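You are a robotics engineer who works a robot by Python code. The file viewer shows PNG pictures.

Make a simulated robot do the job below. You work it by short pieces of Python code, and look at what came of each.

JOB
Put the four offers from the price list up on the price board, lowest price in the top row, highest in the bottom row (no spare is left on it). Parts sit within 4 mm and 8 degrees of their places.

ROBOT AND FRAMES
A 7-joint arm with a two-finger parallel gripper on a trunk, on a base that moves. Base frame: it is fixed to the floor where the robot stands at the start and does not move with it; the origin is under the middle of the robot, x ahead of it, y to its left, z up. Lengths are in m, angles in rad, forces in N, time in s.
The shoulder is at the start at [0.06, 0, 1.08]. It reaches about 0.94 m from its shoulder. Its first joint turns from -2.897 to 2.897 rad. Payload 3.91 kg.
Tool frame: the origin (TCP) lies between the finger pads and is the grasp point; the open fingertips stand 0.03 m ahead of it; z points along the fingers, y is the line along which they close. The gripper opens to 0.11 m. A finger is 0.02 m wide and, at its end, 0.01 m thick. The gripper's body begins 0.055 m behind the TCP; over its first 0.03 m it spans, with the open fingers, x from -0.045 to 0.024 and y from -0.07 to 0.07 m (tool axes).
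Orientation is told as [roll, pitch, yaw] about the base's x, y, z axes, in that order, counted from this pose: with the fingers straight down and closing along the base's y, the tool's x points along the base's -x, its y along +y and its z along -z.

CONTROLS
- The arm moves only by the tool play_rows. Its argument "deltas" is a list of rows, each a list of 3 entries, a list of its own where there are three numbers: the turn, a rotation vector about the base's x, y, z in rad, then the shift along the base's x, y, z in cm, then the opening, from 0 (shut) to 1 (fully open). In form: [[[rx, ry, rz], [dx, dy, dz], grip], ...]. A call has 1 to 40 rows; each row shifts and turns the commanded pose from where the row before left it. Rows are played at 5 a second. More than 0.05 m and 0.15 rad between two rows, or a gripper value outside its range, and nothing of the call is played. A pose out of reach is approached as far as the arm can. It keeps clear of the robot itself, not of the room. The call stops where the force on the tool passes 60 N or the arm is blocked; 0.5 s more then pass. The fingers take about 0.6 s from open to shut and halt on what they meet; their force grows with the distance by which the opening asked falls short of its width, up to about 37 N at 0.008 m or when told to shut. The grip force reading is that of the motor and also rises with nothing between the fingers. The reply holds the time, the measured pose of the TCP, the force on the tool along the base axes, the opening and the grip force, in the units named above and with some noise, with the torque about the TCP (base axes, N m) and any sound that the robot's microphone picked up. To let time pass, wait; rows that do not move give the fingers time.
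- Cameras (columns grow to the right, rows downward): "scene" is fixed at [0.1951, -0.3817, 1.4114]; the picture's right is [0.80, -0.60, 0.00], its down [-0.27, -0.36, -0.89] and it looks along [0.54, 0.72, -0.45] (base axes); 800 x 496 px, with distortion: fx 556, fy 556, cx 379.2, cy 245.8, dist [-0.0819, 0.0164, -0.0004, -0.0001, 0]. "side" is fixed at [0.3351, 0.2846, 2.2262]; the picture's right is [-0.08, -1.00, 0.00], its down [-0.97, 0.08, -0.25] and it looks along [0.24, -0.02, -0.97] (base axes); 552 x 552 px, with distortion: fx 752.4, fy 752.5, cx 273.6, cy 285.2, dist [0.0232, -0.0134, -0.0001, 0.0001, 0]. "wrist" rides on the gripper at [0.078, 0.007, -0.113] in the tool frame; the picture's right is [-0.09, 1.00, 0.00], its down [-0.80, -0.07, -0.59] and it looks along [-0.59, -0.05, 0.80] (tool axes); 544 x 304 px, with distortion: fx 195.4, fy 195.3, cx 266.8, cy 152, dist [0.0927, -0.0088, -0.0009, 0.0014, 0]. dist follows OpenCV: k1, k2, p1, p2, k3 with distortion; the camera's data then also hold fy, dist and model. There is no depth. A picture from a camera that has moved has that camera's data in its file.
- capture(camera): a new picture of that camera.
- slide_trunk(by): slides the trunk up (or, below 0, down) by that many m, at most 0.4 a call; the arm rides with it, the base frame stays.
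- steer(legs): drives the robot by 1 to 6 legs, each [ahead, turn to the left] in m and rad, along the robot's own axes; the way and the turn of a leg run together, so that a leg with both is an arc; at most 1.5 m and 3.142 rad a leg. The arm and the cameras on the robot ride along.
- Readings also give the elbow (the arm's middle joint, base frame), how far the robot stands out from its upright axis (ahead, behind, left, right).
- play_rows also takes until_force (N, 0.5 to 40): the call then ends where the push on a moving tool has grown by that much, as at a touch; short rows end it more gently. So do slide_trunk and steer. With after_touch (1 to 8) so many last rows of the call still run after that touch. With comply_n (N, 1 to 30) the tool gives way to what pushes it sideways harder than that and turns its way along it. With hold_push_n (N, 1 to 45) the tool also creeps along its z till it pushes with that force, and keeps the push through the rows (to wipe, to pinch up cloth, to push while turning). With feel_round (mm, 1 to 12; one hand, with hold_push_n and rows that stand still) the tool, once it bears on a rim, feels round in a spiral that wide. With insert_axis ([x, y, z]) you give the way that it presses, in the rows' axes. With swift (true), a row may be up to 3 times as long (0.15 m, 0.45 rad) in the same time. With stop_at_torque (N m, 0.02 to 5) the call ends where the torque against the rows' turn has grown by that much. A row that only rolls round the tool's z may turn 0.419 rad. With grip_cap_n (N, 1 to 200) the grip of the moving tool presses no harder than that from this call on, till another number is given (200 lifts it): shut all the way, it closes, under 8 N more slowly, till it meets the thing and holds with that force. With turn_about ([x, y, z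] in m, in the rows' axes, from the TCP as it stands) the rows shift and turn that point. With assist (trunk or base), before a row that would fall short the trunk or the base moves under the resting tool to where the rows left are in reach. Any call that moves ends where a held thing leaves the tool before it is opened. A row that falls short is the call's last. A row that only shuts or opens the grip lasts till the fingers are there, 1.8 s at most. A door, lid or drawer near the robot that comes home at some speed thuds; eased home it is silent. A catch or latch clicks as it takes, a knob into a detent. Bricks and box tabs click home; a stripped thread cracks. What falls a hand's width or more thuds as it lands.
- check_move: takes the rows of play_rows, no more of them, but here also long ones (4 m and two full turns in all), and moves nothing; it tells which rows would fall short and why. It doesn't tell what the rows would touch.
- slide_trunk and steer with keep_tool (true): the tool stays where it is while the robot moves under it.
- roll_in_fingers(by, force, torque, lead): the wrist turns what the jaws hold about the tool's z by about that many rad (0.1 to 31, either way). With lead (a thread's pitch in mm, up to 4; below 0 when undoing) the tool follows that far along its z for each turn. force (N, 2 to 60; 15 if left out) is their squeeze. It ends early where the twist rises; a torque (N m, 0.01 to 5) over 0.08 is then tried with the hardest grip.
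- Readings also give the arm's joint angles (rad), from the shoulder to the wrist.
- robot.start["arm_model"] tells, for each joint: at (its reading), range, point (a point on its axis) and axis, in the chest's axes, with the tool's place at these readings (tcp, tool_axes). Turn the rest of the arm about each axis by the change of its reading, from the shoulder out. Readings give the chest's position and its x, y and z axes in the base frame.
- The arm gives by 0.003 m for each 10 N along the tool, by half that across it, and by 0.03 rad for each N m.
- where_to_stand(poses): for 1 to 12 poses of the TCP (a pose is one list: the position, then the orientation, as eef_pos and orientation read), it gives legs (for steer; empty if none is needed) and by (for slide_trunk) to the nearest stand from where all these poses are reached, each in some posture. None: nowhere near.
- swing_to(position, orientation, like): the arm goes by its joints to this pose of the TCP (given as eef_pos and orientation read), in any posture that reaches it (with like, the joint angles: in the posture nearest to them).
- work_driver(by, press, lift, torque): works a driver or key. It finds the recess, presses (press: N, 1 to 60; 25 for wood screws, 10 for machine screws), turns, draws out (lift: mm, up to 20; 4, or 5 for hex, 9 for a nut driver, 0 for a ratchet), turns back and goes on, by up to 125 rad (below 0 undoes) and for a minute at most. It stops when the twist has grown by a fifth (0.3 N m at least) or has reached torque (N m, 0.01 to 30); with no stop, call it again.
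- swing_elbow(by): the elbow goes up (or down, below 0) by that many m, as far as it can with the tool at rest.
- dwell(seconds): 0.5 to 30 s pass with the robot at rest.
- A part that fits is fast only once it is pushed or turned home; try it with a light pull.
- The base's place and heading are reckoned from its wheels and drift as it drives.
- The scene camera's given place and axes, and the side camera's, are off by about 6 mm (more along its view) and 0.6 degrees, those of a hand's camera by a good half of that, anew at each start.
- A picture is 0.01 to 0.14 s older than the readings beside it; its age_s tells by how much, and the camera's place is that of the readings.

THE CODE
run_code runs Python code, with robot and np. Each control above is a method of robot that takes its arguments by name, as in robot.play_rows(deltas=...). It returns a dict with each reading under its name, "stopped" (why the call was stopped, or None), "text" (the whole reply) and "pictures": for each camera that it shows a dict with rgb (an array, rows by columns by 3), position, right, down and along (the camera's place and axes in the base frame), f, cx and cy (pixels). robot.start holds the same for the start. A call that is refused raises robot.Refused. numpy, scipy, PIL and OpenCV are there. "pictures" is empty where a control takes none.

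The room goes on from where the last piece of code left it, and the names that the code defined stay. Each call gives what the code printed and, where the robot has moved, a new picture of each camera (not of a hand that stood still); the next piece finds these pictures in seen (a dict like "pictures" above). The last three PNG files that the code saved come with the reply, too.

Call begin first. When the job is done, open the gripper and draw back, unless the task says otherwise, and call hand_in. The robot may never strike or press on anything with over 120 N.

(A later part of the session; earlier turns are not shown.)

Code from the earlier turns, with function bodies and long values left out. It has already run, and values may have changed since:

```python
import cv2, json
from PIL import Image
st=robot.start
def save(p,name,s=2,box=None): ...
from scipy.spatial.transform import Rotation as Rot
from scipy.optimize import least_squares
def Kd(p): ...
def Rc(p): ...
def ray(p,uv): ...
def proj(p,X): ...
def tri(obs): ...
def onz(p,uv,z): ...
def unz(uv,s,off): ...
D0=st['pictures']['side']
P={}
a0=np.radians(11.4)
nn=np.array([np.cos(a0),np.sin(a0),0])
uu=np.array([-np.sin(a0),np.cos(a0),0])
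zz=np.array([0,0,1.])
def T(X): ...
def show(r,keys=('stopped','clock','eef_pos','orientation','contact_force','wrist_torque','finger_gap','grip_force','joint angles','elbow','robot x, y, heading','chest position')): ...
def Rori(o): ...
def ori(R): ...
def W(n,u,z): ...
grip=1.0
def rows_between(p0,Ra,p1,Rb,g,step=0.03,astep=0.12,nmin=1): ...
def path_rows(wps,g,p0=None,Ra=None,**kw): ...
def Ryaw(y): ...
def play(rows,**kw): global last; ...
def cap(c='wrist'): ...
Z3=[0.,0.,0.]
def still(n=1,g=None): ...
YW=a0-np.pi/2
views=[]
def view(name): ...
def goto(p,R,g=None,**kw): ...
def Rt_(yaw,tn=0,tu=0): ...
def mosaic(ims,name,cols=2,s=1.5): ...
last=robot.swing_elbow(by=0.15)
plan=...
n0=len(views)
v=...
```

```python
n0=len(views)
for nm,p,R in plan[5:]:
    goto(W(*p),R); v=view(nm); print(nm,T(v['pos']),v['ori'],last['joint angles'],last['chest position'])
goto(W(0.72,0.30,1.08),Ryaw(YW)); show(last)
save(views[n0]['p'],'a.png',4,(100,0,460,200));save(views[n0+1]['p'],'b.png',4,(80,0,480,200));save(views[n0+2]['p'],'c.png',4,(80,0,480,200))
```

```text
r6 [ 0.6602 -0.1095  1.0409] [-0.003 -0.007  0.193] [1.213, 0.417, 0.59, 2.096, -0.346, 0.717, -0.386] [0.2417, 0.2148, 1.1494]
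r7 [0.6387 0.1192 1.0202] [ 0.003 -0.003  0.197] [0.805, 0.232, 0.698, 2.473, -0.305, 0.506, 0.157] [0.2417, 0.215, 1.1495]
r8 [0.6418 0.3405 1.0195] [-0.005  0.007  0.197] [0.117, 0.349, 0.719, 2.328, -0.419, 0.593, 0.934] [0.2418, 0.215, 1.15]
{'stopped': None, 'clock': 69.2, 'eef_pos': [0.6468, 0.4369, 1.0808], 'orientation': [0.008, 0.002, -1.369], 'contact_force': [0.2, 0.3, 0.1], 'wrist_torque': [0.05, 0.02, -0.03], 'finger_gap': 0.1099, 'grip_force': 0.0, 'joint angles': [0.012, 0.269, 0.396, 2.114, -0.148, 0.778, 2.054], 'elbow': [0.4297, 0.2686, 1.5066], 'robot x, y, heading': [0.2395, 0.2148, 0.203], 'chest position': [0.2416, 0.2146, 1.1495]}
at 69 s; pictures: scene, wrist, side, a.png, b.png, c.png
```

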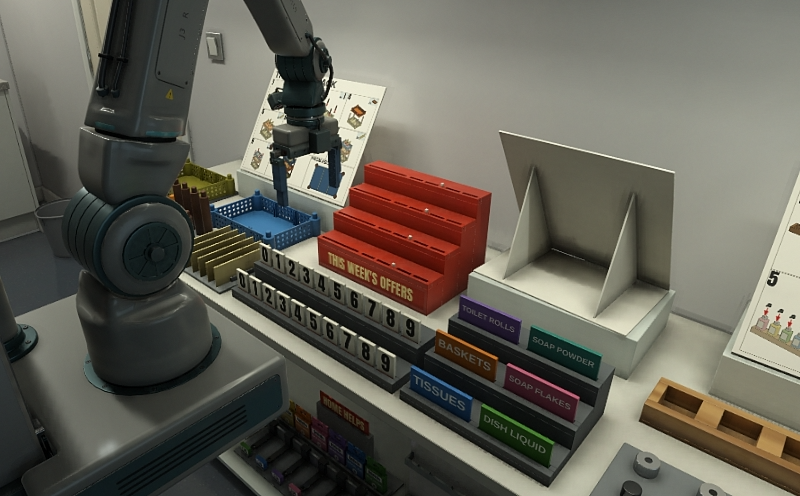

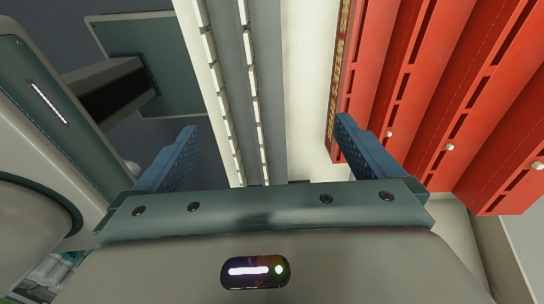

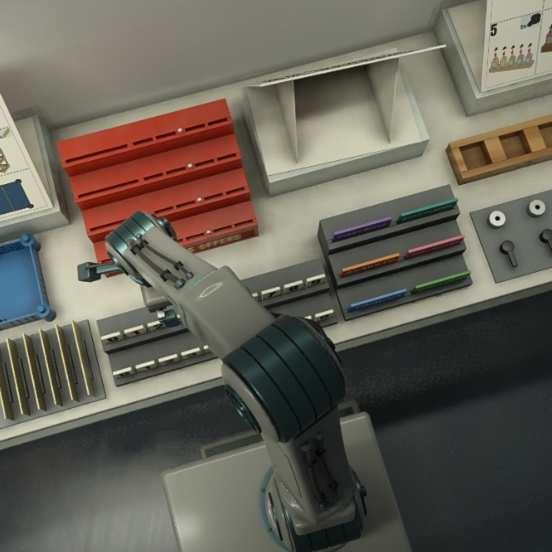

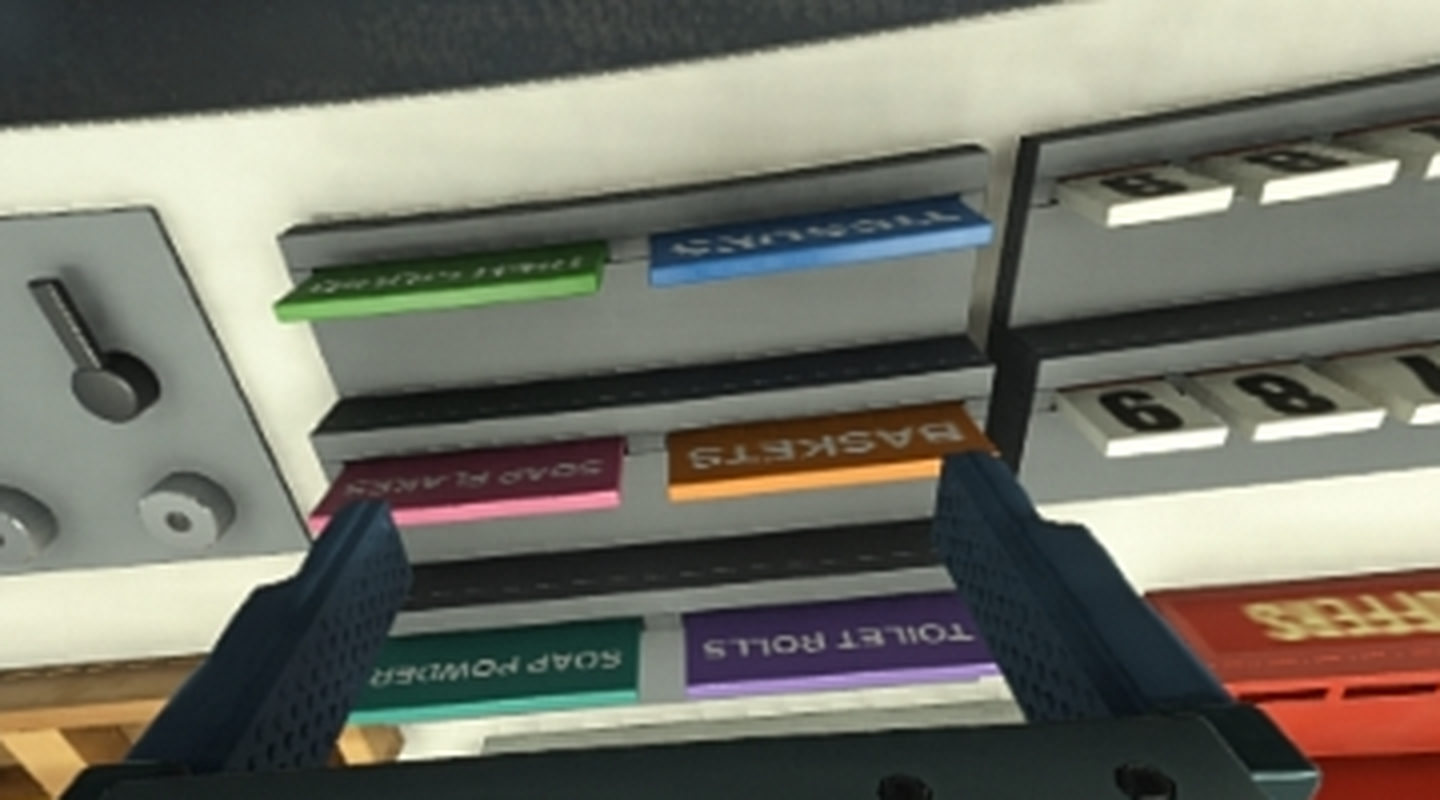

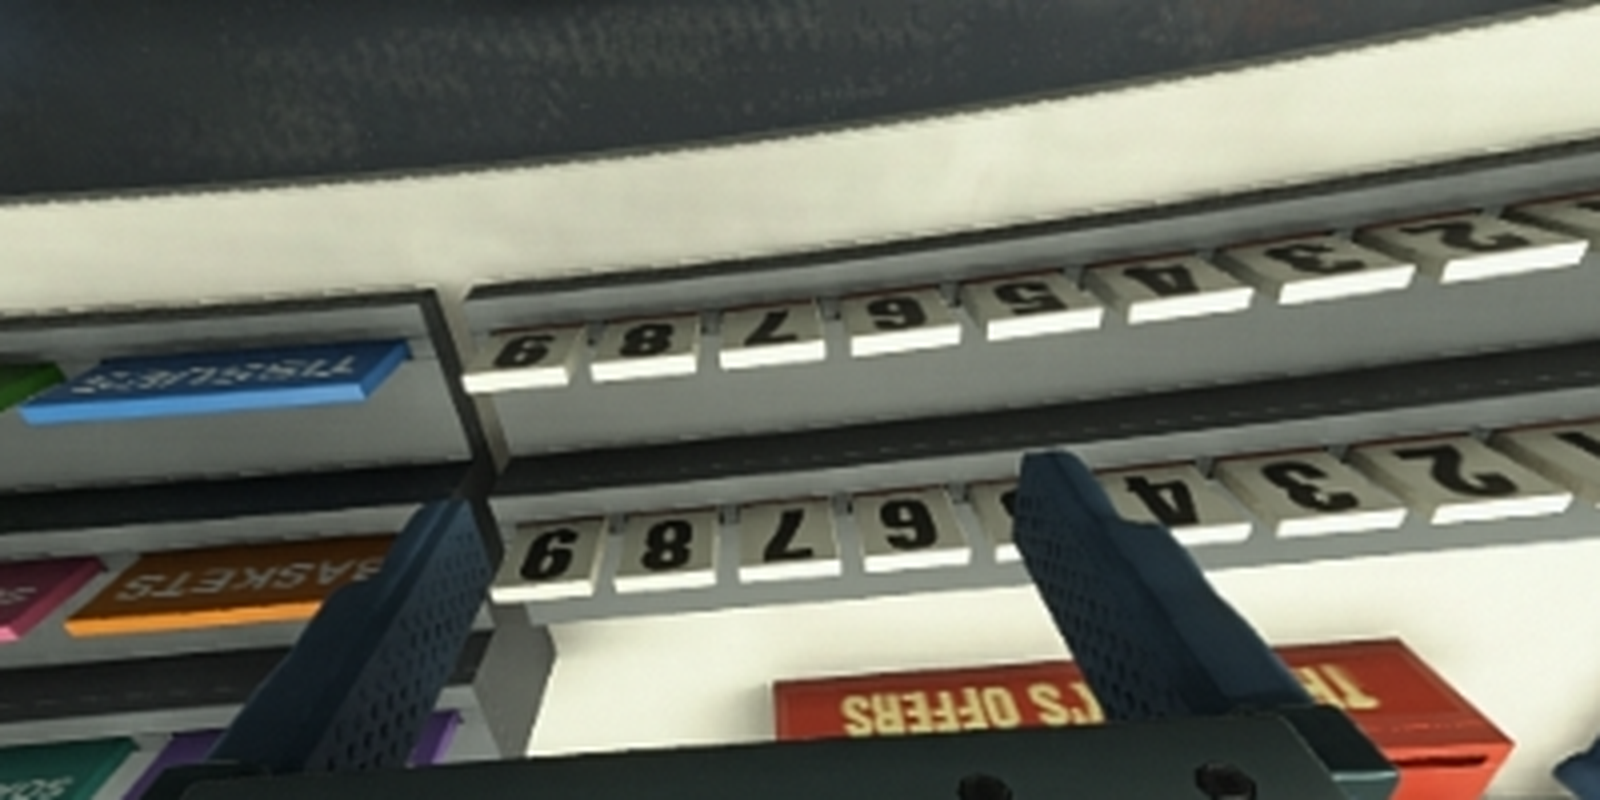

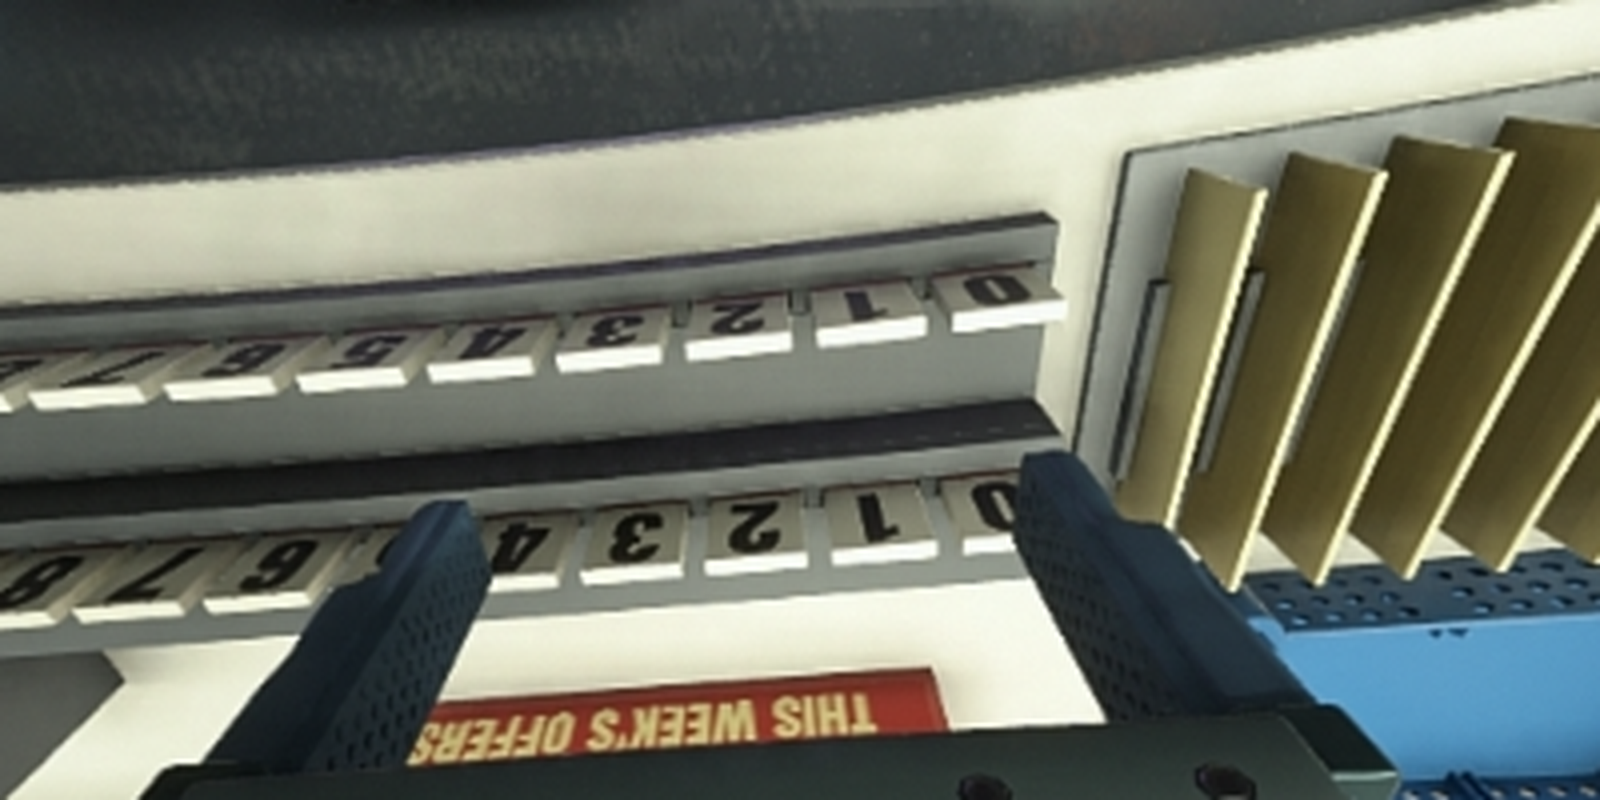

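```python
for uv in [(108,425),(292,377),(309,372),(367,356),(378,353),(436,338),(450,330),(467,330),(524,315),(535,312),(592,297),(83,368),(586,236),(102,441),(609,310)]:
    print(uv,T(onz(D0,unz(uv,3,(30,20)),1.009)))
# dots in wrist views
def find_dot(p,X,rad=9):
    c=proj(p,X)[0]; im=p['rgb'].astype(float); h,w=im.shape[:2]
    if not(rad<c[0]<w-rad and 2<c[1]<h-rad): return None
    x0,y0=int(c[0])-rad,max(0,int(c[1])-rad); sub=im[y0:int(c[1])+rad+1,x0:x0+2*rad+1]
    m=((sub[...,1]>0.75*sub[...,0])&(sub[...,1]>110)&(sub[...,2]<1.1*sub[...,0])).astype(np.uint8)
    n,lab,stt,cen=cv2.connectedComponentsWithStats(m)
    best=None
    for i in range(1,n):
        x,y,ww,hh,a=stt[i]
        if x==0 or y==0 or x+ww==sub.shape[1] or y+hh==sub.shape[0] or a<5: continue
        if best is None or a>best[0]: best=(a,cen[i]+[x0,y0])
    return None if best is None else best[1]
dobs={}
for k in ['dot1','dot2','dot3','dot4']:
    dobs[k]=[]
    for v in views:
        d=find_dot(v['p'],P[k])
        if d is not None: dobs[k].append((v,d))
    X,e=tri([(v['p'],d) for v,d in dobs[k]])
    print(k,T(X),[(v['name'],round(ee*1000,1)) for (v,d),ee in zip(dobs[k],e)])
```

```text
(108, 425) [0.9931 0.4151 1.009 ]
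(292, 377) [0.9935 0.3059 1.009 ]
(309, 372) [0.9939 0.2957 1.009 ]
(367, 356) [0.9945 0.2608 1.009 ]
(378, 353) [0.9946 0.2541 1.009 ]
(436, 338) [0.9946 0.2192 1.009 ]
(450, 330) [0.9973 0.2101 1.009 ]
(467, 330) [0.9946 0.2005 1.009 ]
(524, 315) [0.9947 0.166  1.009 ]
(535, 312) [0.9948 0.1593 1.009 ]
(592, 297) [0.9949 0.1246 1.009 ]
(83, 368) [1.032  0.4216 1.009 ]
(586, 236) [1.034  0.1178 1.009 ]
(102, 441) [0.9843 0.4205 1.009 ]
(609, 310) [0.9842 0.1171 1.009 ]
dot1 [0.9941 0.2107 1.0267] [('b1', np.float64(0.6)), ('b2', np.float64(1.7)), ('b4', np.float64(0.4)), ('b5', np.float64(1.0))]
dot2 [0.9465 0.2085 0.9807] [('b1', np.float64(2.0)), ('b2', np.float64(2.1)), ('b4', np.float64(0.2)), ('b5', np.float64(2.3)), ('b6', np.float64(2.9)), ('r1', np.float64(1.8)), ('r6', np.float64(0.7))]
dot3 [0.8968 0.2084 0.9396] [('b1', np.float64(1.8)), ('b2', np.float64(2.6)), ('b4', np.float64(0.5)), ('b5', np.float64(2.1)), ('b6', np.float64(2.7)), ('b7', np.float64(4.2)), ('r1', np.float64(1.6)), ('r2', np.float64(3.1)), ('r6', np.float64(1.2))]
dot4 [0.8472 0.2081 0.8983] [('b1', np.float64(2.0)), ('b2', np.float64(2.4)), ('b3', np.float64(0.5)), ('b4', np.float64(1.2)), ('b5', np.float64(1.8)), ('b6', np.float64(2.4)), ('b7', np.float64(4.0)), ('r2', np.float64(3.4)), ('r6', np.float64(1.6))]
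at 69 s; pictures: none, as the robot has not moved
```

```python
from scipy.ndimage import map_coordinates, gaussian_filter
# nominal mount
v=views[0]; Rv=Rori(v['ori'])
Cm=np.mean([Rori(v['ori']).T@(v['p']['position']-v['pos']) for v in views],0)
Rm=Rot.from_matrix([Rori(v['ori']).T@Rc(v['p']) for v in views]).mean().as_matrix()
print(Cm,Rm, np.std([Rori(v['ori']).T@(v['p']['position']-v['pos']) for v in views],0))
def corr(p,he,dv=None):
    R=Rc(p); Rtool=R@Rm.T
    pos=np.array(p['position'])+Rtool@he[:3]; R2=Rtool@Rot.from_rotvec(he[3:6]).as_matrix()@Rm
    if dv is not None:
        pos=pos+dv[:3]; R2=Rot.from_rotvec(dv[3:]).as_matrix()@R2
    q=dict(p); q.update(position=pos,right=R2[:,0],down=R2[:,1],along=R2[:,2]); return q
def res(x):
    he=x[:6]; out=[]
    for i,k in enumerate(dobs):
        X=x[6+3*i:9+3*i]
        for v,d in dobs[k]: out+=list(proj(corr(v['p'],he),X)[0]-d)
    out+=list(he[:3]/0.004*0.4)+list(he[3:]/0.007*0.4)
    return np.array(out)
x0=np.r_[np.zeros(6),np.concatenate([P[k] for k in dobs])]
s=least_squares(res,x0,x_scale=0.001); he=s.x[:6]; print(he,np.sqrt(np.mean(s.fun**2)))
for i in range(4): print(T(s.x[6+3*i:9+3*i]))
print(np.round(s.fun,1))
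```

```text
[ 0.0786  0.0075 -0.1136] [[-0.0869 -0.8009 -0.5925]
 [ 0.9962 -0.07   -0.0516]
 [-0.0001 -0.5948  0.8039]] [0.0008 0.001  0.0006]
[ 0.0031  0.0013 -0.0027  0.0007  0.0017  0.0027] 0.37422088641428947
[0.997  0.2101 1.0225]
[0.9464 0.2099 0.981 ]
[0.8963 0.2094 0.9395]
[0.8461 0.2092 0.8976]
[ 0.5 -0.  -0.5 -0.2  0.2  0.2 -0.3 -0.1  0.4 -0.2 -0.6 -0.6  0.3  0.5  0.1 -0.  -0.6 -0.  -0.1  0.1 -0.1  0.1  0.3 -0.  -0.5 -0.5  0.3  0.7  0.2
  0.2 -0.8  0.4  0.9 -0.1 -0.6 -0.3  0.4 -0.1 -0.1 -0.1  0.6  0.4 -0.4 -0.2 -0.4 -0.2  0.6  0.3  0.3  0.3 -0.5  0.2  0.7 -0.   0.   0.   0.  -0.5
  0.3  0.1 -0.3  0.   0.1  0.2]
at 69 s; pictures: none, as the robot has not moved
```

```python
for v in views:
    Rt1=Rori(v['ori']); Rt2=Rc(v['p'])@Rm.T
    print(v['name'],np.round(T(v['p']['position']-Rt2@Cm-v['pos'])*1000,1),np.round(Rot.from_matrix(Rt2@Rt1.T).as_rotvec()*1000,1))
def fromeef(v):
    R=Rori(v['ori']); q=dict(v['p']); R2=R@Rm
    q.update(position=v['pos']+R@Cm,right=R2[:,0],down=R2[:,1],along=R2[:,2]); return q
def res2(x):
    he=x[:6]; out=[]
    for i,k in enumerate(dobs):
        X=x[6+3*i:9+3*i]
        for v,d in dobs[k]: out+=list(proj(corr(fromeef(v),he),X)[0]-d)
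    out+=list(he[:3]/0.004*0.4)+list(he[3:]/0.007*0.4)
    return np.array(out)
s2=least_squares(res2,x0,x_scale=0.001); print(s2.x[:6],np.sqrt(np.mean(s2.fun**2)))
for i in range(4): print(T(s2.x[6+3*i:9+3*i]))
am=st['arm_model']
def fk(r):
    q=np.array(r['joint angles'])-np.array(am['at']); R=np.eye(3); t=np.zeros(3)
    for qi,pt,ax in zip(q,am['point'],am['axis']):
        ax=np.array(ax)/np.linalg.norm(ax); Ri=Rot.from_rotvec(ax*qi).as_matrix(); ti=np.array(pt)-Ri@np.array(pt)
        t=t+R@ti; R=R@Ri
    C=np.array(r['chest axes']).T
    return np.array(r['chest position'])+C@(R@np.array(am['tcp'])+t), C@R@np.array(am['tool_axes']).T
print(fk(last)[0],last['eef_pos'],ori(fk(last)[1]),last['orientation'])
p=cap(); print(p['position']-Rc(p)@Rm.T@Cm, ori(Rc(p)@Rm.T))
r=robot.dwell(seconds=1); print(r['eef_pos'],r['orientation']); p=cap(); print(p['position']-Rc(p)@Rm.T@Cm, ori(Rc(p)@Rm.T))
```

```text
b1 [-0.   0.   0.2] [ 0.  -0.1 -0.4]
b2 [ 0.2 -0.8 -0.3] [-1.4  1.7  3.3]
b3 [ 1.5 -0.2 -0.5] [ 1.6 -0.2 -0.3]
b4 [ 0.2  0.7 -0.6] [ 1.9 -1.4 -2.8]
b5 [0.3 0.7 0.2] [-1.8 -0.2 -0.2]
b6 [-1.5  1.3  0.9] [0.1 0.8 0.6]
b7 [ 2.7  0.  -1.3] [-0.1 -0.9 -1.9]
r1 [-0.7 -0.5  0.9] [-0.8  1.7  1.2]
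r2 [-0.3 -0.   1.1] [-1.2  1.2 -0.1]
r3 [-1.1  1.7  0.4] [-0.1 -1.4 -1.6]
r4 [0.5 0.1 0.8] [-0.7 -2.4 -1.5]
r5 [-1.  -0.3 -0.2] [ 0.1 -0.1 -0.6]
r6 [ 0.3  0.3 -1. ] [ 2.2 -0.3  0.4]
r7 [ 1.2  0.5 -0. ] [-1.9  2.5  0.6]
r8 [ 0.1  0.2 -0.2] [ 0.5 -0.9  3.1]
[ 0.0011 -0.0008  0.0014 -0.0044  0.0073 -0.0002] 0.38162563600870286
[0.9963 0.2097 1.0185]
[0.9463 0.2094 0.9766]
[0.8959 0.2093 0.9352]
[0.8456 0.2091 0.8934]
[0.6464 0.4361 1.0803] [0.6468, 0.4369, 1.0808] [ 0.0062  0.0015 -1.3701] [0.008, 0.002, -1.369]
[0.645  0.4368 1.0817] [ 0.0077  0.0018 -1.3707]
[0.6467, 0.4371, 1.0805] [0.007, 0.0, -1.365]
[0.6458 0.4379 1.0802] [ 0.0064  0.0006 -1.3676]
at 70 s; pictures: scene, wrist, side
```

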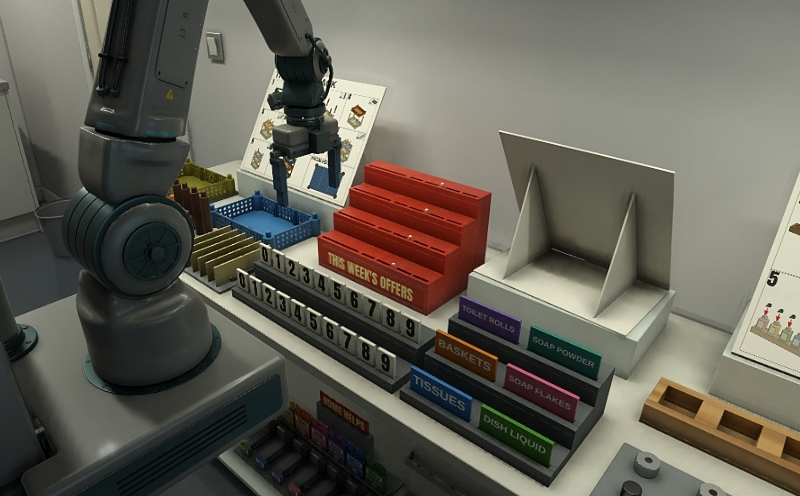

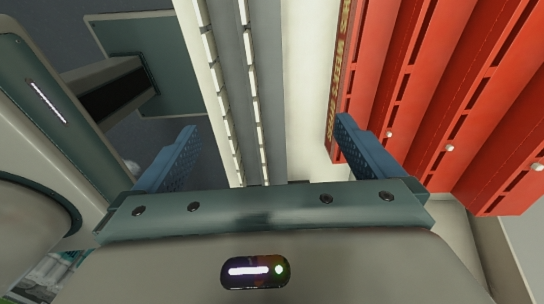

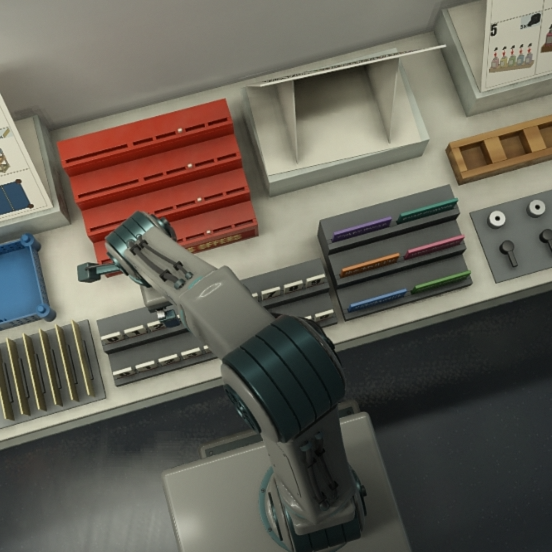

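```python
# gripper mask (open fingers) in wrist picture
def poly_mask(polys,s=3):
    m=np.zeros((304,544),np.uint8)
    for q in polys: cv2.fillPoly(m,[np.round(np.array(q)/s).astype(np.int32)],1)
    return m
body=[(130,912),(280,720),(355,575),(560,565),(1240,522),(1295,580),(1312,670),(1500,912)]
fL=[(390,575),(560,372),(592,370),(612,435),(555,575)]; fR=[(1003,338),(1045,336),(1120,395),(1230,530),(1065,545),(997,410)]
MOPEN=cv2.dilate(poly_mask([body,fL,fR]),np.ones((7,7),np.uint8))
MBODY=cv2.dilate(poly_mask([body]),np.ones((7,7),np.uint8))
def avgcam(v):
    a=v['p'];b=fromeef(v); q=dict(a); R=Rot.from_matrix([Rc(a),Rc(b)]).mean().as_matrix()
    q.update(position=(np.array(a['position'])+b['position'])/2,right=R[:,0],down=R[:,1],along=R[:,2]); return q
# board params: n0(top slot),u0(dot),z0(top),yaw,dn,dz,sw,front,uL,uR, 10 slot ends, depth
B=np.array([0.9963,0.2097,1.0160,0.0,0.050,0.042,0.007,0.011,0.2115,-0.0925, 0.205,0.0958,0.0856,0.0507,0.044,0.0091,-0.0096,-0.0441,-0.0508,-0.0855,0.039])
def bframe(B):
    a=a0+B[3]; n=np.array([np.cos(a),np.sin(a),0]);u=np.array([-np.sin(a),np.cos(a),0])
    return W(B[0],B[1],B[2]),np.array([n,u,zz])
def bpts(B):
    # local sample points, edge direction, outward direction (towards the brighter top face), kind
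    Pn=[];D=[];O=[];K=[]
    sw=B[6]
    for k in range(4):
        n=-k*B[4];z=-k*B[5]
        for j in range(5):
            ua,ub=B[10+2*j],B[11+2*j]
            for t in (np.linspace(.06,.94,10) if j==0 else (.2,.4,.6,.8)):
                for sg in(-1,1):
                    Pn.append([n+sg*sw/2,ua+(ub-ua)*t,z]);D.append([0,1,0]);O.append([sg,0,0]);K.append(0)
            for t in(-.12,0,.12):
                Pn.append([n+t*sw,ua,z]);D.append([1,0,0]);O.append([0,1,0]);K.append(1)
                Pn.append([n+t*sw,ub,z]);D.append([1,0,0]);O.append([0,-1,0]);K.append(1)
        for t in np.linspace(0.0,0.03,4):
            Pn.append([n+t,B[8],z]);D.append([1,0,0]);O.append([0,-1,0]);K.append(2)
            Pn.append([n+t,B[9],z]);D.append([1,0,0]);O.append([0,1,0]);K.append(2)
    for t in np.linspace(-0.08,0.2,12):
        Pn.append([B[20],t,0]);D.append([0,1,0]);O.append([-1,0,0]);K.append(2)
    o,A=bframe(B)
    return o+np.array(Pn)@A,np.array(D,float)@A,np.array(O,float)@A,np.array(K)
def box_occ(c,X,lo,hi):
    d=c-X
    with np.errstate(divide='ignore',invalid='ignore'):
        t1=(lo-X)/d;t2=(hi-X)/d
    tn=np.minimum(t1,t2).max(1);tf=np.maximum(t1,t2).min(1)
    return (tf>np.maximum(tn,0.004))&(tn<1)
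filled={}
def board_vis(cam,B,X,K,O):
    o,A=bframe(B); c=A@(np.array(cam['position'])-o); Xl=(X-o)@A.T; ok=c[2]>Xl[:,2]+0.02
    for k in range(4):
        n=-k*B[4];z=-k*B[5]
        m=0.003
        oc=box_occ(c,Xl,np.array([n-0.011-m,B[9]-m,-0.3]),np.array([0.04+m,B[8]+m,z+m]))
        ok&=~(oc&(Xl[:,2]<z-0.01))
        ok&=~box_occ(c,Xl+[0,0,1e-4],np.array([n-0.005,-0.006,z-0.001]),np.array([n+0.005,0.006,z+0.009]))
        for j in range(5):
            if (k,j) in filled:
                ok&=~box_occ(c,Xl+[0,0,1e-4],np.array([n-0.007,B[11+2*j]-0.004,z-0.001]),np.array([n+0.007,B[10+2*j]+0.004,z+0.047]))
    # silhouette edges only
    Ol=O@A.T; ok&=~((K==2)&(np.sum((c-Xl)*Ol,1)<0.01))
    return ok
def search(cam,X,D,O,chan,sign,mask,rng,thr=3):
    uv=proj(cam,X); t=proj(cam,X+D*0.001)-uv; t/=np.linalg.norm(t,axis=1)[:,None]
    nr=np.c_[-t[:,1],t[:,0]]; oo=proj(cam,X+O*0.001)-uv; sc=np.sum(nr*oo,1); nr*=np.sign(sc)[:,None]
    h,w=chan.shape
    zc=(X-cam['position'])@Rc(cam)
    ok=(zc[:,2]>0.02)&(np.hypot(zc[:,0],zc[:,1])<1.6*zc[:,2])&(uv[:,0]>4)&(uv[:,0]<w-5)&(uv[:,1]>3)&(uv[:,1]<h-4)
    if mask is not None:
        iy=np.clip(np.round(uv[:,1]),0,h-1).astype(int);ix=np.clip(np.round(uv[:,0]),0,w-1).astype(int); ok&=mask[iy,ix]==0
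    ss=np.arange(-rng-.5,rng+.51,0.1)
    pp=uv[:,None,:]+ss[None,:,None]*nr[:,None,:]
    pp=np.clip(pp,0,[w-1,h-1])
    prof=map_coordinates(chan,[pp[...,1],pp[...,0]],order=3,mode='nearest')
    g=(prof[:,10:]-prof[:,:-10])*np.reshape(sign,(-1,1)); sg=ss[5:-5]
    i=g.argmax(1); gm=g.max(1); ok&=(i>0)&(i<len(sg)-1)&(gm>thr)
    return ok,uv+sg[i][:,None]*nr,nr,gm,np.abs(sc)
def board_obs(cam,B,mask,rng):
    X,D,O,K=bpts(B); im=cam['rgb'].astype(float)
    red=gaussian_filter(im@[0.6,0.3,0.1],0.5); sat=gaussian_filter(im@[0.3,0.6,0.1],0.5)
    ok,q,nr,gm,sc=search(cam,X,D,O,red,np.ones(len(X)),mask,rng)
    ok2,q2,nr2,gm2,_=search(cam,X,D,O,sat,-np.ones(len(X)),mask,rng,thr=12)
    s2=K==2; ok[s2]=ok2[s2];q[s2]=q2[s2]
    ok&=board_vis(cam,B,X,K,O)&(sc>0.3)
    i=np.where(ok)[0]; return i,q[i],nr[i]
he=np.array([0.0021,0.0003,-0.0007,-0.002,0.0045,0.001])
cams=[avgcam(v) for v in views]
# re-solve by dots on averaged poses
def res3(x):
    out=[]
    for i,k in enumerate(dobs):
        for v,d in dobs[k]: out+=list(proj(corr(avgcam(v),x[:6]),x[6+3*i:9+3*i])[0]-d)
    return np.r_[out,x[:3]/0.004*0.3,x[3:6]/0.007*0.3]
s3=least_squares(res3,x0,x_scale=0.001); he=s3.x[:6]; print(he,np.sqrt(np.mean(s3.fun**2)),T(s3.x[6:9]),T(s3.x[15:18]))
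B[2]=s3.x[8]-0.004
def overlay(cam,X,s=4,box=None,col=(0,255,255),extra=None):
    im=Image.fromarray(cam['rgb']); box=box or (0,0,im.width,im.height)
    im=np.array(im.crop(box).resize((int((box[2]-box[0])*s),int((box[3]-box[1])*s)),Image.LANCZOS))
    if X is not None and len(X):
      for uv in proj(cam,X):
        c=(uv+.5-box[:2])*s-.5
        if abs(c).max()<1e4: cv2.circle(im,(int(round(c[0])),int(round(c[1]))),1,col,-1)
    if extra is not None:
        for uv in extra:
            c=(uv+.5-box[:2])*s-.5; cv2.circle(im,(int(round(c[0])),int(round(c[1]))),1,(255,255,0),-1)
    return im
X,D,O,K=bpts(B)
for nm,i in(('a.png',1),('b.png',4)):
    c=corr(cams[i],he); j,q,nr=board_obs(c,B,MOPEN,2.0)
    Image.fromarray(overlay(c,X[j],6,(160,0,410,190),extra=q)).save(nm)
```

```text
[ 0.002   0.0002 -0.0007 -0.002   0.0047  0.0012] 0.3032414477055717 [0.9966 0.2099 1.0205] [0.8458 0.2091 0.8956]
at 70 s; pictures: a.png, b.png
```

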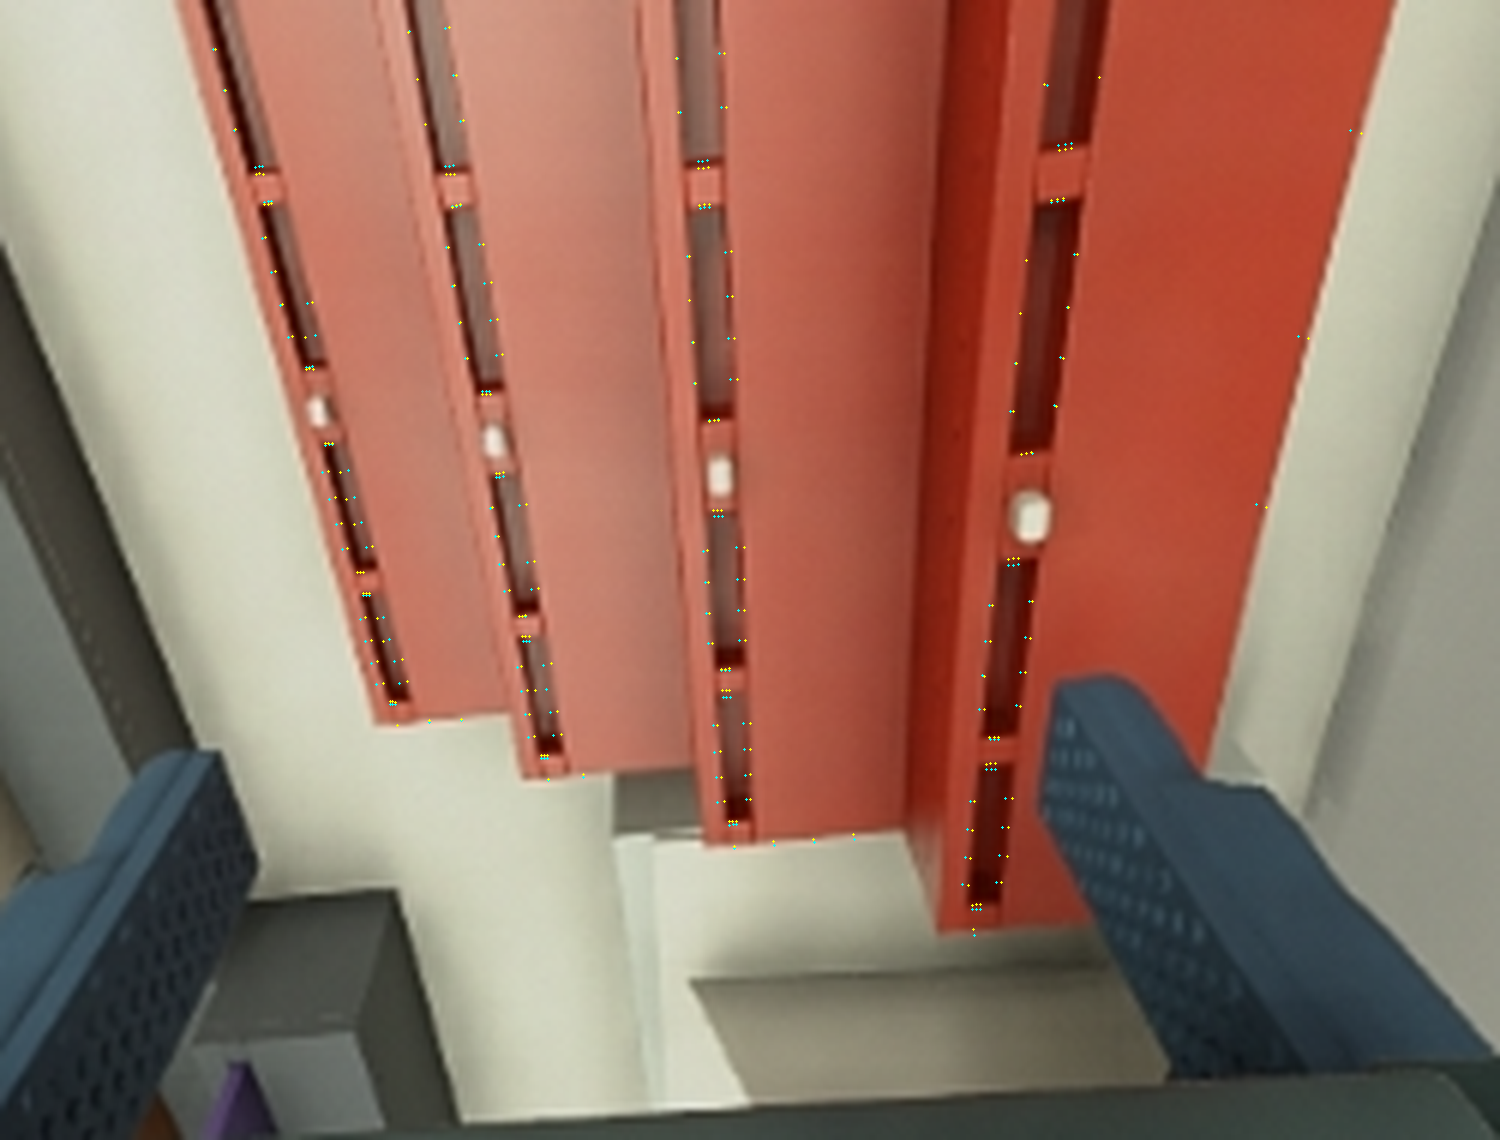

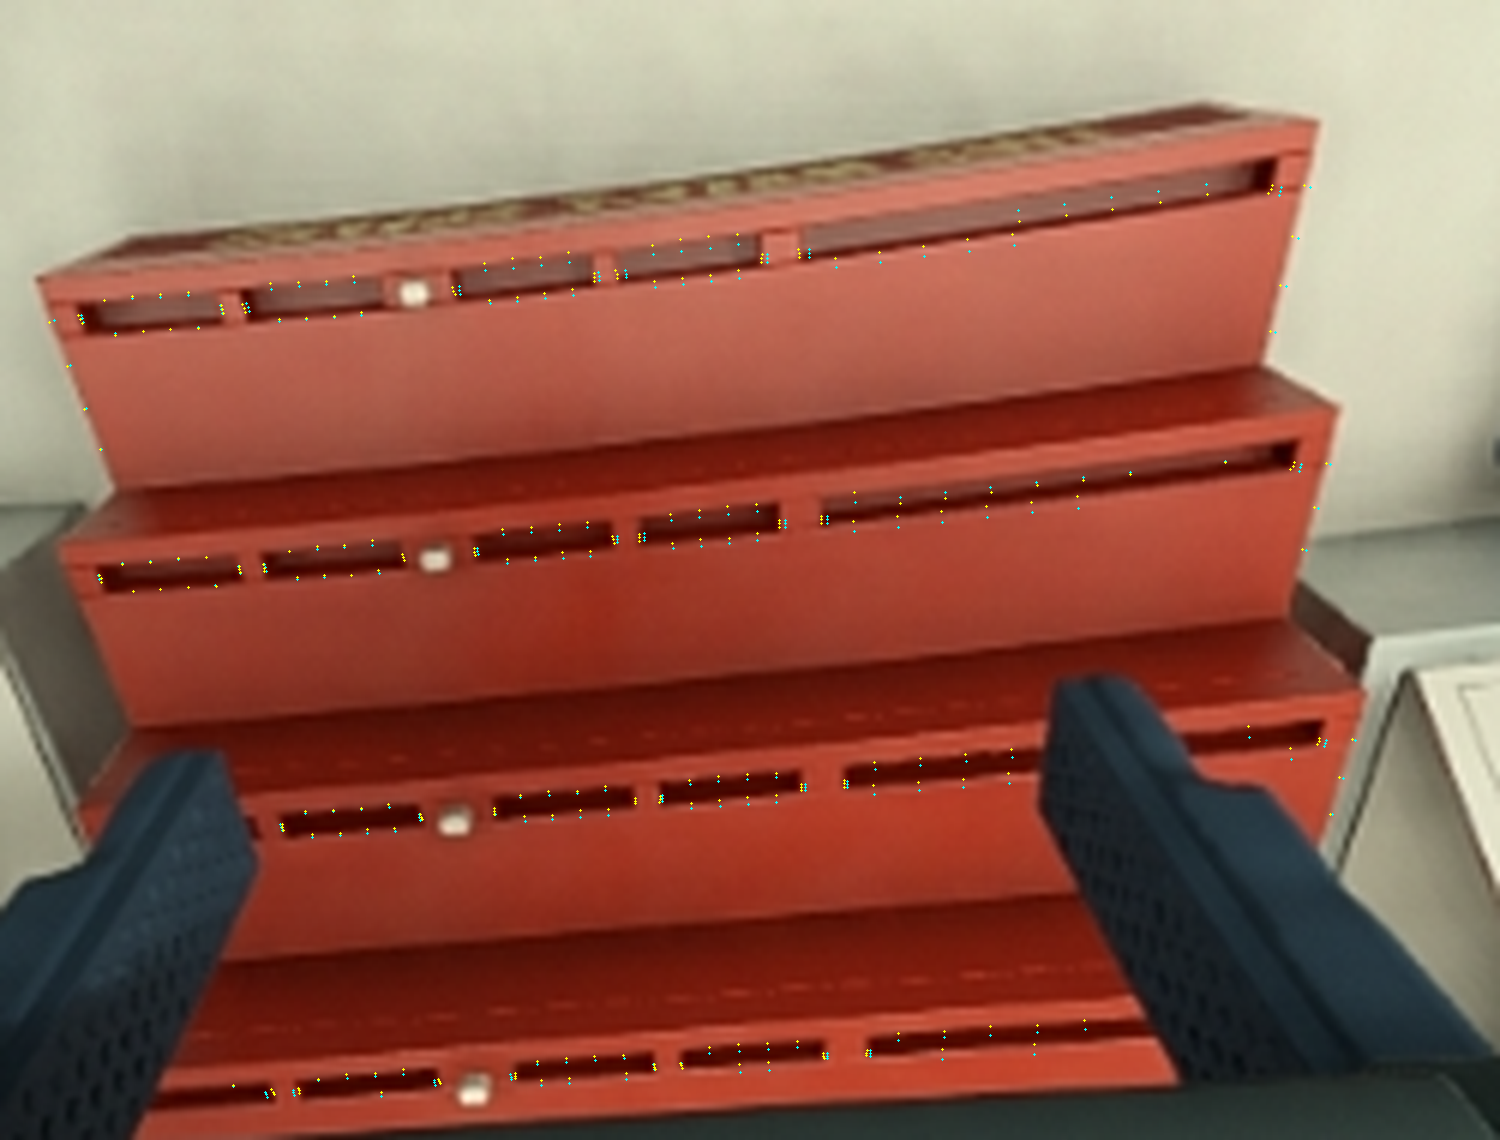

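```python
def projf(cam,X):
    Xc=(X-np.array(cam['position']))@np.array([cam['right'],cam['down'],cam['along']]).T
    x=Xc[:,0]/Xc[:,2];y=Xc[:,1]/Xc[:,2];k1,k2,p1,p2,k3=cam['dist'];r2=x*x+y*y;f=1+k1*r2+k2*r2*r2+k3*r2**3
    return np.c_[cam['f']*(x*f+2*p1*x*y+p2*(r2+2*x*x))+cam['cx'],cam['fy']*(y*f+p1*(r2+2*y*y)+2*p2*x*y)+cam['cy']]
use=[i for i,v in enumerate(views) if v['name'] in('b1','b2','b3','b4','b5','b6','b7','r1','r2','r3','r6')]
dv=np.zeros((len(use),6)); B[3]=0.012
freeB=[i for i in range(len(B)) if i!=7]
B00=B.copy()
for it,rng in enumerate((2.5,2.0,1.5,1.2)):
    ob=[board_obs(corr(cams[i],he,dv[a]),B,MOPEN,rng) for a,i in enumerate(use)]
    def unpack(x):
        b=B.copy(); b[freeB]=x[6:6+len(freeB)]; return x[:6],b,x[6+len(freeB):].reshape(-1,6)
    def rs(x):
        h,b,d=unpack(x); X=bpts(b)[0]; out=[]
        for a,i in enumerate(use):
            j,q,nr=ob[a]
            e=np.sum((projf(corr(cams[i],h,d[a]),X[j])-q)*nr,1)/0.4
            out.append(np.sign(e)*np.sqrt(np.log1p(e*e)))
        out+=[h[:3]/0.003,h[3:]/0.006,(d[:,:3]/0.0006).ravel(),(d[:,3:]/0.0014).ravel(),[(b[13]+b[12]+b[14]+b[15]+b[16]+b[17]+b[18]+b[19]-B00[12:20].sum())/0.0001*0+(b[15]+b[16])/0.0001]]
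        return np.concatenate(out)
    s=least_squares(rs,np.r_[he,B[freeB],dv.ravel()],x_scale=0.001,max_nfev=15)
    he,B,dv=unpack(s.x); print(it,[len(o[0]) for o in ob],np.sqrt(np.mean(s.fun**2)))
print('he',he); print('B',B); print(np.round(dv*1000,1))
cov=np.linalg.inv(s.jac.T@s.jac); print(np.sqrt(np.diag(cov))[:14]*1000)
print('slot len',B[10:20:2]-B[11:20:2],'centres',(B[10:20:2]+B[11:20:2])/2)
```

```text
0 [268, 209, 185, 260, 291, 197, 256, 124, 119, 32, 119] 0.5474054882244278
1 [267, 198, 173, 258, 295, 201, 267, 126, 119, 45, 120] 0.46556672433687296
2 [276, 205, 188, 258, 296, 204, 268, 126, 119, 45, 120] 0.4593565327168231
3 [276, 205, 188, 258, 297, 206, 268, 126, 119, 45, 120] 0.4605503642782276
he [ 0.0037  0.0012  0.0012  0.0002 -0.0032  0.0026]
B [ 0.9963  0.2106  1.0156  0.0099  0.0499  0.0421  0.0073  0.011   0.2112 -0.0923  0.2038  0.0948  0.0849  0.0498  0.044   0.0089 -0.0089 -0.044
 -0.0498 -0.0849  0.0403]
[[ 0.2 -0.1 -0.2  0.1 -0.5  1.4]
 [-0.8  0.4  0.5  0.5  1.3  0.2]
 [-0.3  0.3 -0.4  0.1  0.5  0. ]
 [ 0.4  0.3  0.1  1.  -1.  -0.9]
 [ 0.1  0.3  0.2  0.9 -0.9 -0.9]
 [ 0.2 -0.2  0.1 -0.4 -0.2 -0.4]
 [ 0.1 -0.3  0.1 -0.1 -0.2 -0. ]
 [ 0.1 -0.3 -0.   0.3  0.2 -0.1]
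 [ 0.5  0.2 -0.2  0.8 -0.2  0.9]
 [-0.1 -0.5 -0.1 -0.7  0.2 -0.6]
 [-0.3 -0.   0.  -0.3 -0.3  0.5]]
[0.3576 0.3483 1.6531 0.7525 0.736  1.4557 0.3338 0.3369 1.6813 1.477  0.0758 0.0743 0.0384 0.3207]
slot len [0.109  0.0351 0.0351 0.0351 0.0351] centres [ 0.1493  0.0674  0.0265 -0.0264 -0.0673]
at 70 s; pictures: none, as the robot has not moved
```

```python
dvs={views[i]['name']:dv[a] for a,i in enumerate(use)}
CC={v['name']:corr(avgcam(v),he,dvs.get(v['name'])) for v in views}
# quick triangulation of some corners for a start
def z4(uv,off): return unz(uv,4,off)
print(T(tri([(CC['r6'],z4((1107,215),(100,0))),(CC['r7'],z4((464,385),(80,0)))])[0]), '9 front right end')
print(T(tri([(CC['r6'],z4((1108,450),(100,0))),(CC['r7'],z4((490,596),(80,0)))])[0]), '9 back right end')
print(T(tri([(CC['r8'],z4((790,343),(80,0))),(CC['r7'],z4((1585,252),(80,0)))])[0]), '2 front left end')
print(T(tri([(CC['r8'],z4((806,558),(80,0))),(CC['r7'],z4((1568,500),(80,0)))])[0]), '2 back left end')
print(T(tri([(CC['r6'],z4((651,275),(100,0))),(CC['r7'],z4((22,414),(80,0)))])[0]), 'blue right end')
print(T(tri([(CC['r6'],z4((669,493),(100,0))),(CC['r7'],z4((68,628),(80,0)))])[0]), 'orange right end')
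```

```text
[0.6445 0.0274 0.8805] 9 front right end
[0.7038 0.0277 0.917 ] 9 back right end
[0.6408 0.3542 0.8827] 2 front left end
[0.6999 0.3549 0.9162] 2 back left end
[ 0.645  -0.1126  0.8811] blue right end
[ 0.7053 -0.1124  0.9158] orange right end
at 70 s; pictures: none, as the robot has not moved
```

```python
def face_pts(t):
    n,u,z,yaw,w,th=t; a=a0+yaw; en=np.array([np.cos(a),np.sin(a),0]);eu=np.array([-np.sin(a),np.cos(a),0]); o=W(n,u,z)
    X=[];D=[];O=[]
    for s_ in np.linspace(-.4,.4,7 if w<0.05 else 13):
        for sg in(-1,1): X.append(o+eu*s_*w+en*sg*th/2);D.append(eu);O.append(-sg*en)
    for s_ in(-.15,0,.15):
        for sg in(-1,1): X.append(o+eu*sg*w/2+en*s_*th);D.append(en);O.append(-sg*eu)
    return np.array(X),np.array(D),np.array(O)
tiles={}
for d in range(10):
    u=0.0444+(9-d)*0.0419; n=0.6443-(u-0.044)*0.0112
    tiles[f'f{d}']=np.array([n,u,0.8815,0.011,0.034,0.006]); tiles[f'b{d}']=np.array([n+0.0595,u+0.0006,0.9165,0.011,0.034,0.006])
for nm,k,j in(('blue',0,0),('green',0,1),('orange',1,0),('pink',1,1),('purple',2,0),('teal',2,1)):
    tiles[nm]=np.array([0.645+0.06*k+0.0013*j,-0.0585-0.125*j+0.0006*k,0.881+0.035*k,0.011,0.108,0.006])
def lum(c,mode='w'):
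    im=c['rgb'].astype(float); return gaussian_filter(im.mean(2) if mode=='w' else im.max(2)-0.5*im.min(2),0.5)
rn=['r1','r2','r3','r4','r5','r6','r7','r8']
LW={k:lum(CC[k]) for k in rn}; LC={k:lum(CC[k],'c') for k in rn}
def tile_obs(nm,t,k,rng):
    c=CC[k]; X,D,O=face_pts(t)
    ok,q,nr,gm,sc=search(c,X,D,O,LW[k] if t[4]<0.05 else LC[k],np.ones(len(X)),MOPEN,rng,thr=6)
    ok&=(sc>0.45)
    j=np.where(ok)[0]; return j,q[j],nr[j]
def fit_tile(nm,t,names=rn,verbose=True):
    t=t.copy(); t0=t.copy()
    for rng in(2.5,1.8,1.3):
        ob={k:tile_obs(nm,t,k,rng) for k in names}
        def rs(x):
            X=face_pts(x)[0]; out=[]
            for k,(j,q,nr) in ob.items():
                if len(j): e=np.sum((projf(CC[k],X[j])-q)*nr,1)/0.4; out.append(np.sign(e)*np.sqrt(np.log1p(e*e)))
            out.append((x-t0)/[.005,.005,.002,.02,.002,.002]); return np.concatenate(out)
        s=least_squares(rs,t,x_scale=0.001); t=s.x
    if verbose: print(nm,t,{k:len(o[0]) for k,o in ob.items() if len(o[0])},round(float(np.sqrt(np.mean(s.fun**2))),2))
    return t
fit={nm:fit_tile(nm,t) for nm,t in sorted(tiles.items())}
allX=np.vstack([face_pts(t)[0] for t in fit.values()])
Image.fromarray(overlay(CC['r6'],allX,5,(150,10,460,200),col=(255,0,0))).save('a.png')
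Image.fromarray(overlay(CC['r7'],allX,5,(160,30,490,180),col=(255,0,0))).save('b.png')
```

```text
b0 [0.7    0.4231 0.9159 0.0145 0.034  0.006 ] {'r1': 20, 'r7': 8, 'r8': 7} 0.68
b1 [0.7002 0.3809 0.9162 0.0154 0.0344 0.0058] {'r1': 20, 'r7': 20, 'r8': 20} 0.82
b2 [0.7008 0.339  0.916  0.013  0.034  0.0059] {'r1': 20, 'r2': 20, 'r7': 20, 'r8': 20} 0.66
b3 [0.7012 0.2971 0.9158 0.012  0.0338 0.0059] {'r1': 20, 'r2': 20, 'r7': 20, 'r8': 20} 0.63
b4 [0.7016 0.2552 0.9157 0.0123 0.0338 0.006 ] {'r1': 9, 'r2': 20, 'r7': 8, 'r8': 9} 0.45
b5 [0.702  0.2133 0.916  0.0106 0.0338 0.0057] {'r2': 20, 'r3': 11} 0.33
b6 [0.7025 0.1712 0.9155 0.0161 0.034  0.0059] {'r2': 20, 'r3': 20, 'r6': 20, 'r7': 20, 'r8': 20} 0.58
b7 [0.7029 0.1291 0.9155 0.008  0.0339 0.006 ] {'r3': 20, 'r6': 20, 'r7': 20, 'r8': 20} 0.61
b8 [0.7033 0.0872 0.9155 0.016  0.0339 0.006 ] {'r3': 20, 'r6': 20, 'r7': 20, 'r8': 20} 0.57
b9 [0.7037 0.0454 0.9154 0.0101 0.0335 0.0059] {'r3': 20, 'r4': 17, 'r6': 20, 'r7': 15, 'r8': 20} 0.61
blue [ 0.6449 -0.0592  0.8809  0.0078  0.1073  0.0053] {'r3': 4, 'r4': 32, 'r5': 17, 'r6': 32, 'r7': 32} 0.64
f0 [0.6401 0.422  0.8797 0.017  0.0343 0.0061] {'r1': 20, 'r7': 3, 'r8': 20} 0.55
f1 [0.6407 0.3804 0.8812 0.0124 0.0341 0.0059] {'r1': 20, 'r7': 20, 'r8': 20} 0.71
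f2 [0.6411 0.3384 0.881  0.0093 0.0339 0.006 ] {'r1': 20, 'r2': 20, 'r7': 20, 'r8': 20} 0.61
f3 [0.6415 0.2964 0.8809 0.0169 0.0339 0.0059] {'r1': 20, 'r2': 20, 'r7': 20, 'r8': 20} 0.55
f4 [0.6418 0.2545 0.8806 0.0139 0.0339 0.0059] {'r1': 17, 'r2': 20, 'r7': 20, 'r8': 20} 0.52
f5 [0.6421 0.2125 0.8808 0.0123 0.0337 0.0059] {'r1': 2, 'r2': 20, 'r3': 15, 'r7': 20, 'r8': 20} 0.49
f6 [0.6427 0.1706 0.8805 0.0187 0.0338 0.006 ] {'r2': 20, 'r3': 20, 'r6': 16, 'r7': 20, 'r8': 20} 0.58
f7 [0.6431 0.1285 0.8805 0.0139 0.0338 0.0059] {'r2': 12, 'r3': 20, 'r6': 20, 'r7': 20, 'r8': 20} 0.58
f8 [0.6435 0.0866 0.8805 0.0109 0.0339 0.0059] {'r3': 20, 'r6': 20, 'r7': 20, 'r8': 20} 0.6
f9 [0.6438 0.0447 0.8803 0.0156 0.034  0.0058] {'r3': 20, 'r4': 20, 'r6': 20, 'r7': 20, 'r8': 20} 0.7
green [ 0.6462 -0.1831  0.8809  0.0146  0.1053  0.0051] {'r4': 21, 'r5': 28, 'r6': 31, 'r7': 22} 0.72
orange [ 0.7046 -0.0581  0.9163  0.0065  0.1083  0.0057] {'r4': 32, 'r5': 15, 'r6': 24, 'r7': 23} 0.57
pink [ 0.7054 -0.1835  0.9162  0.0033  0.1078  0.0056] {'r4': 11, 'r5': 32, 'r6': 22, 'r7': 24} 0.69
purple [ 0.7644 -0.0577  0.9508  0.0075  0.1076  0.0053] {'r4': 32, 'r5': 13, 'r6': 28, 'r8': 4} 0.6
teal [ 0.7651 -0.1826  0.9508  0.0115  0.1066  0.0053] {'r4': 3, 'r5': 32, 'r6': 27, 'r7': 32} 0.65
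at 70 s; pictures: a.png, b.png
```

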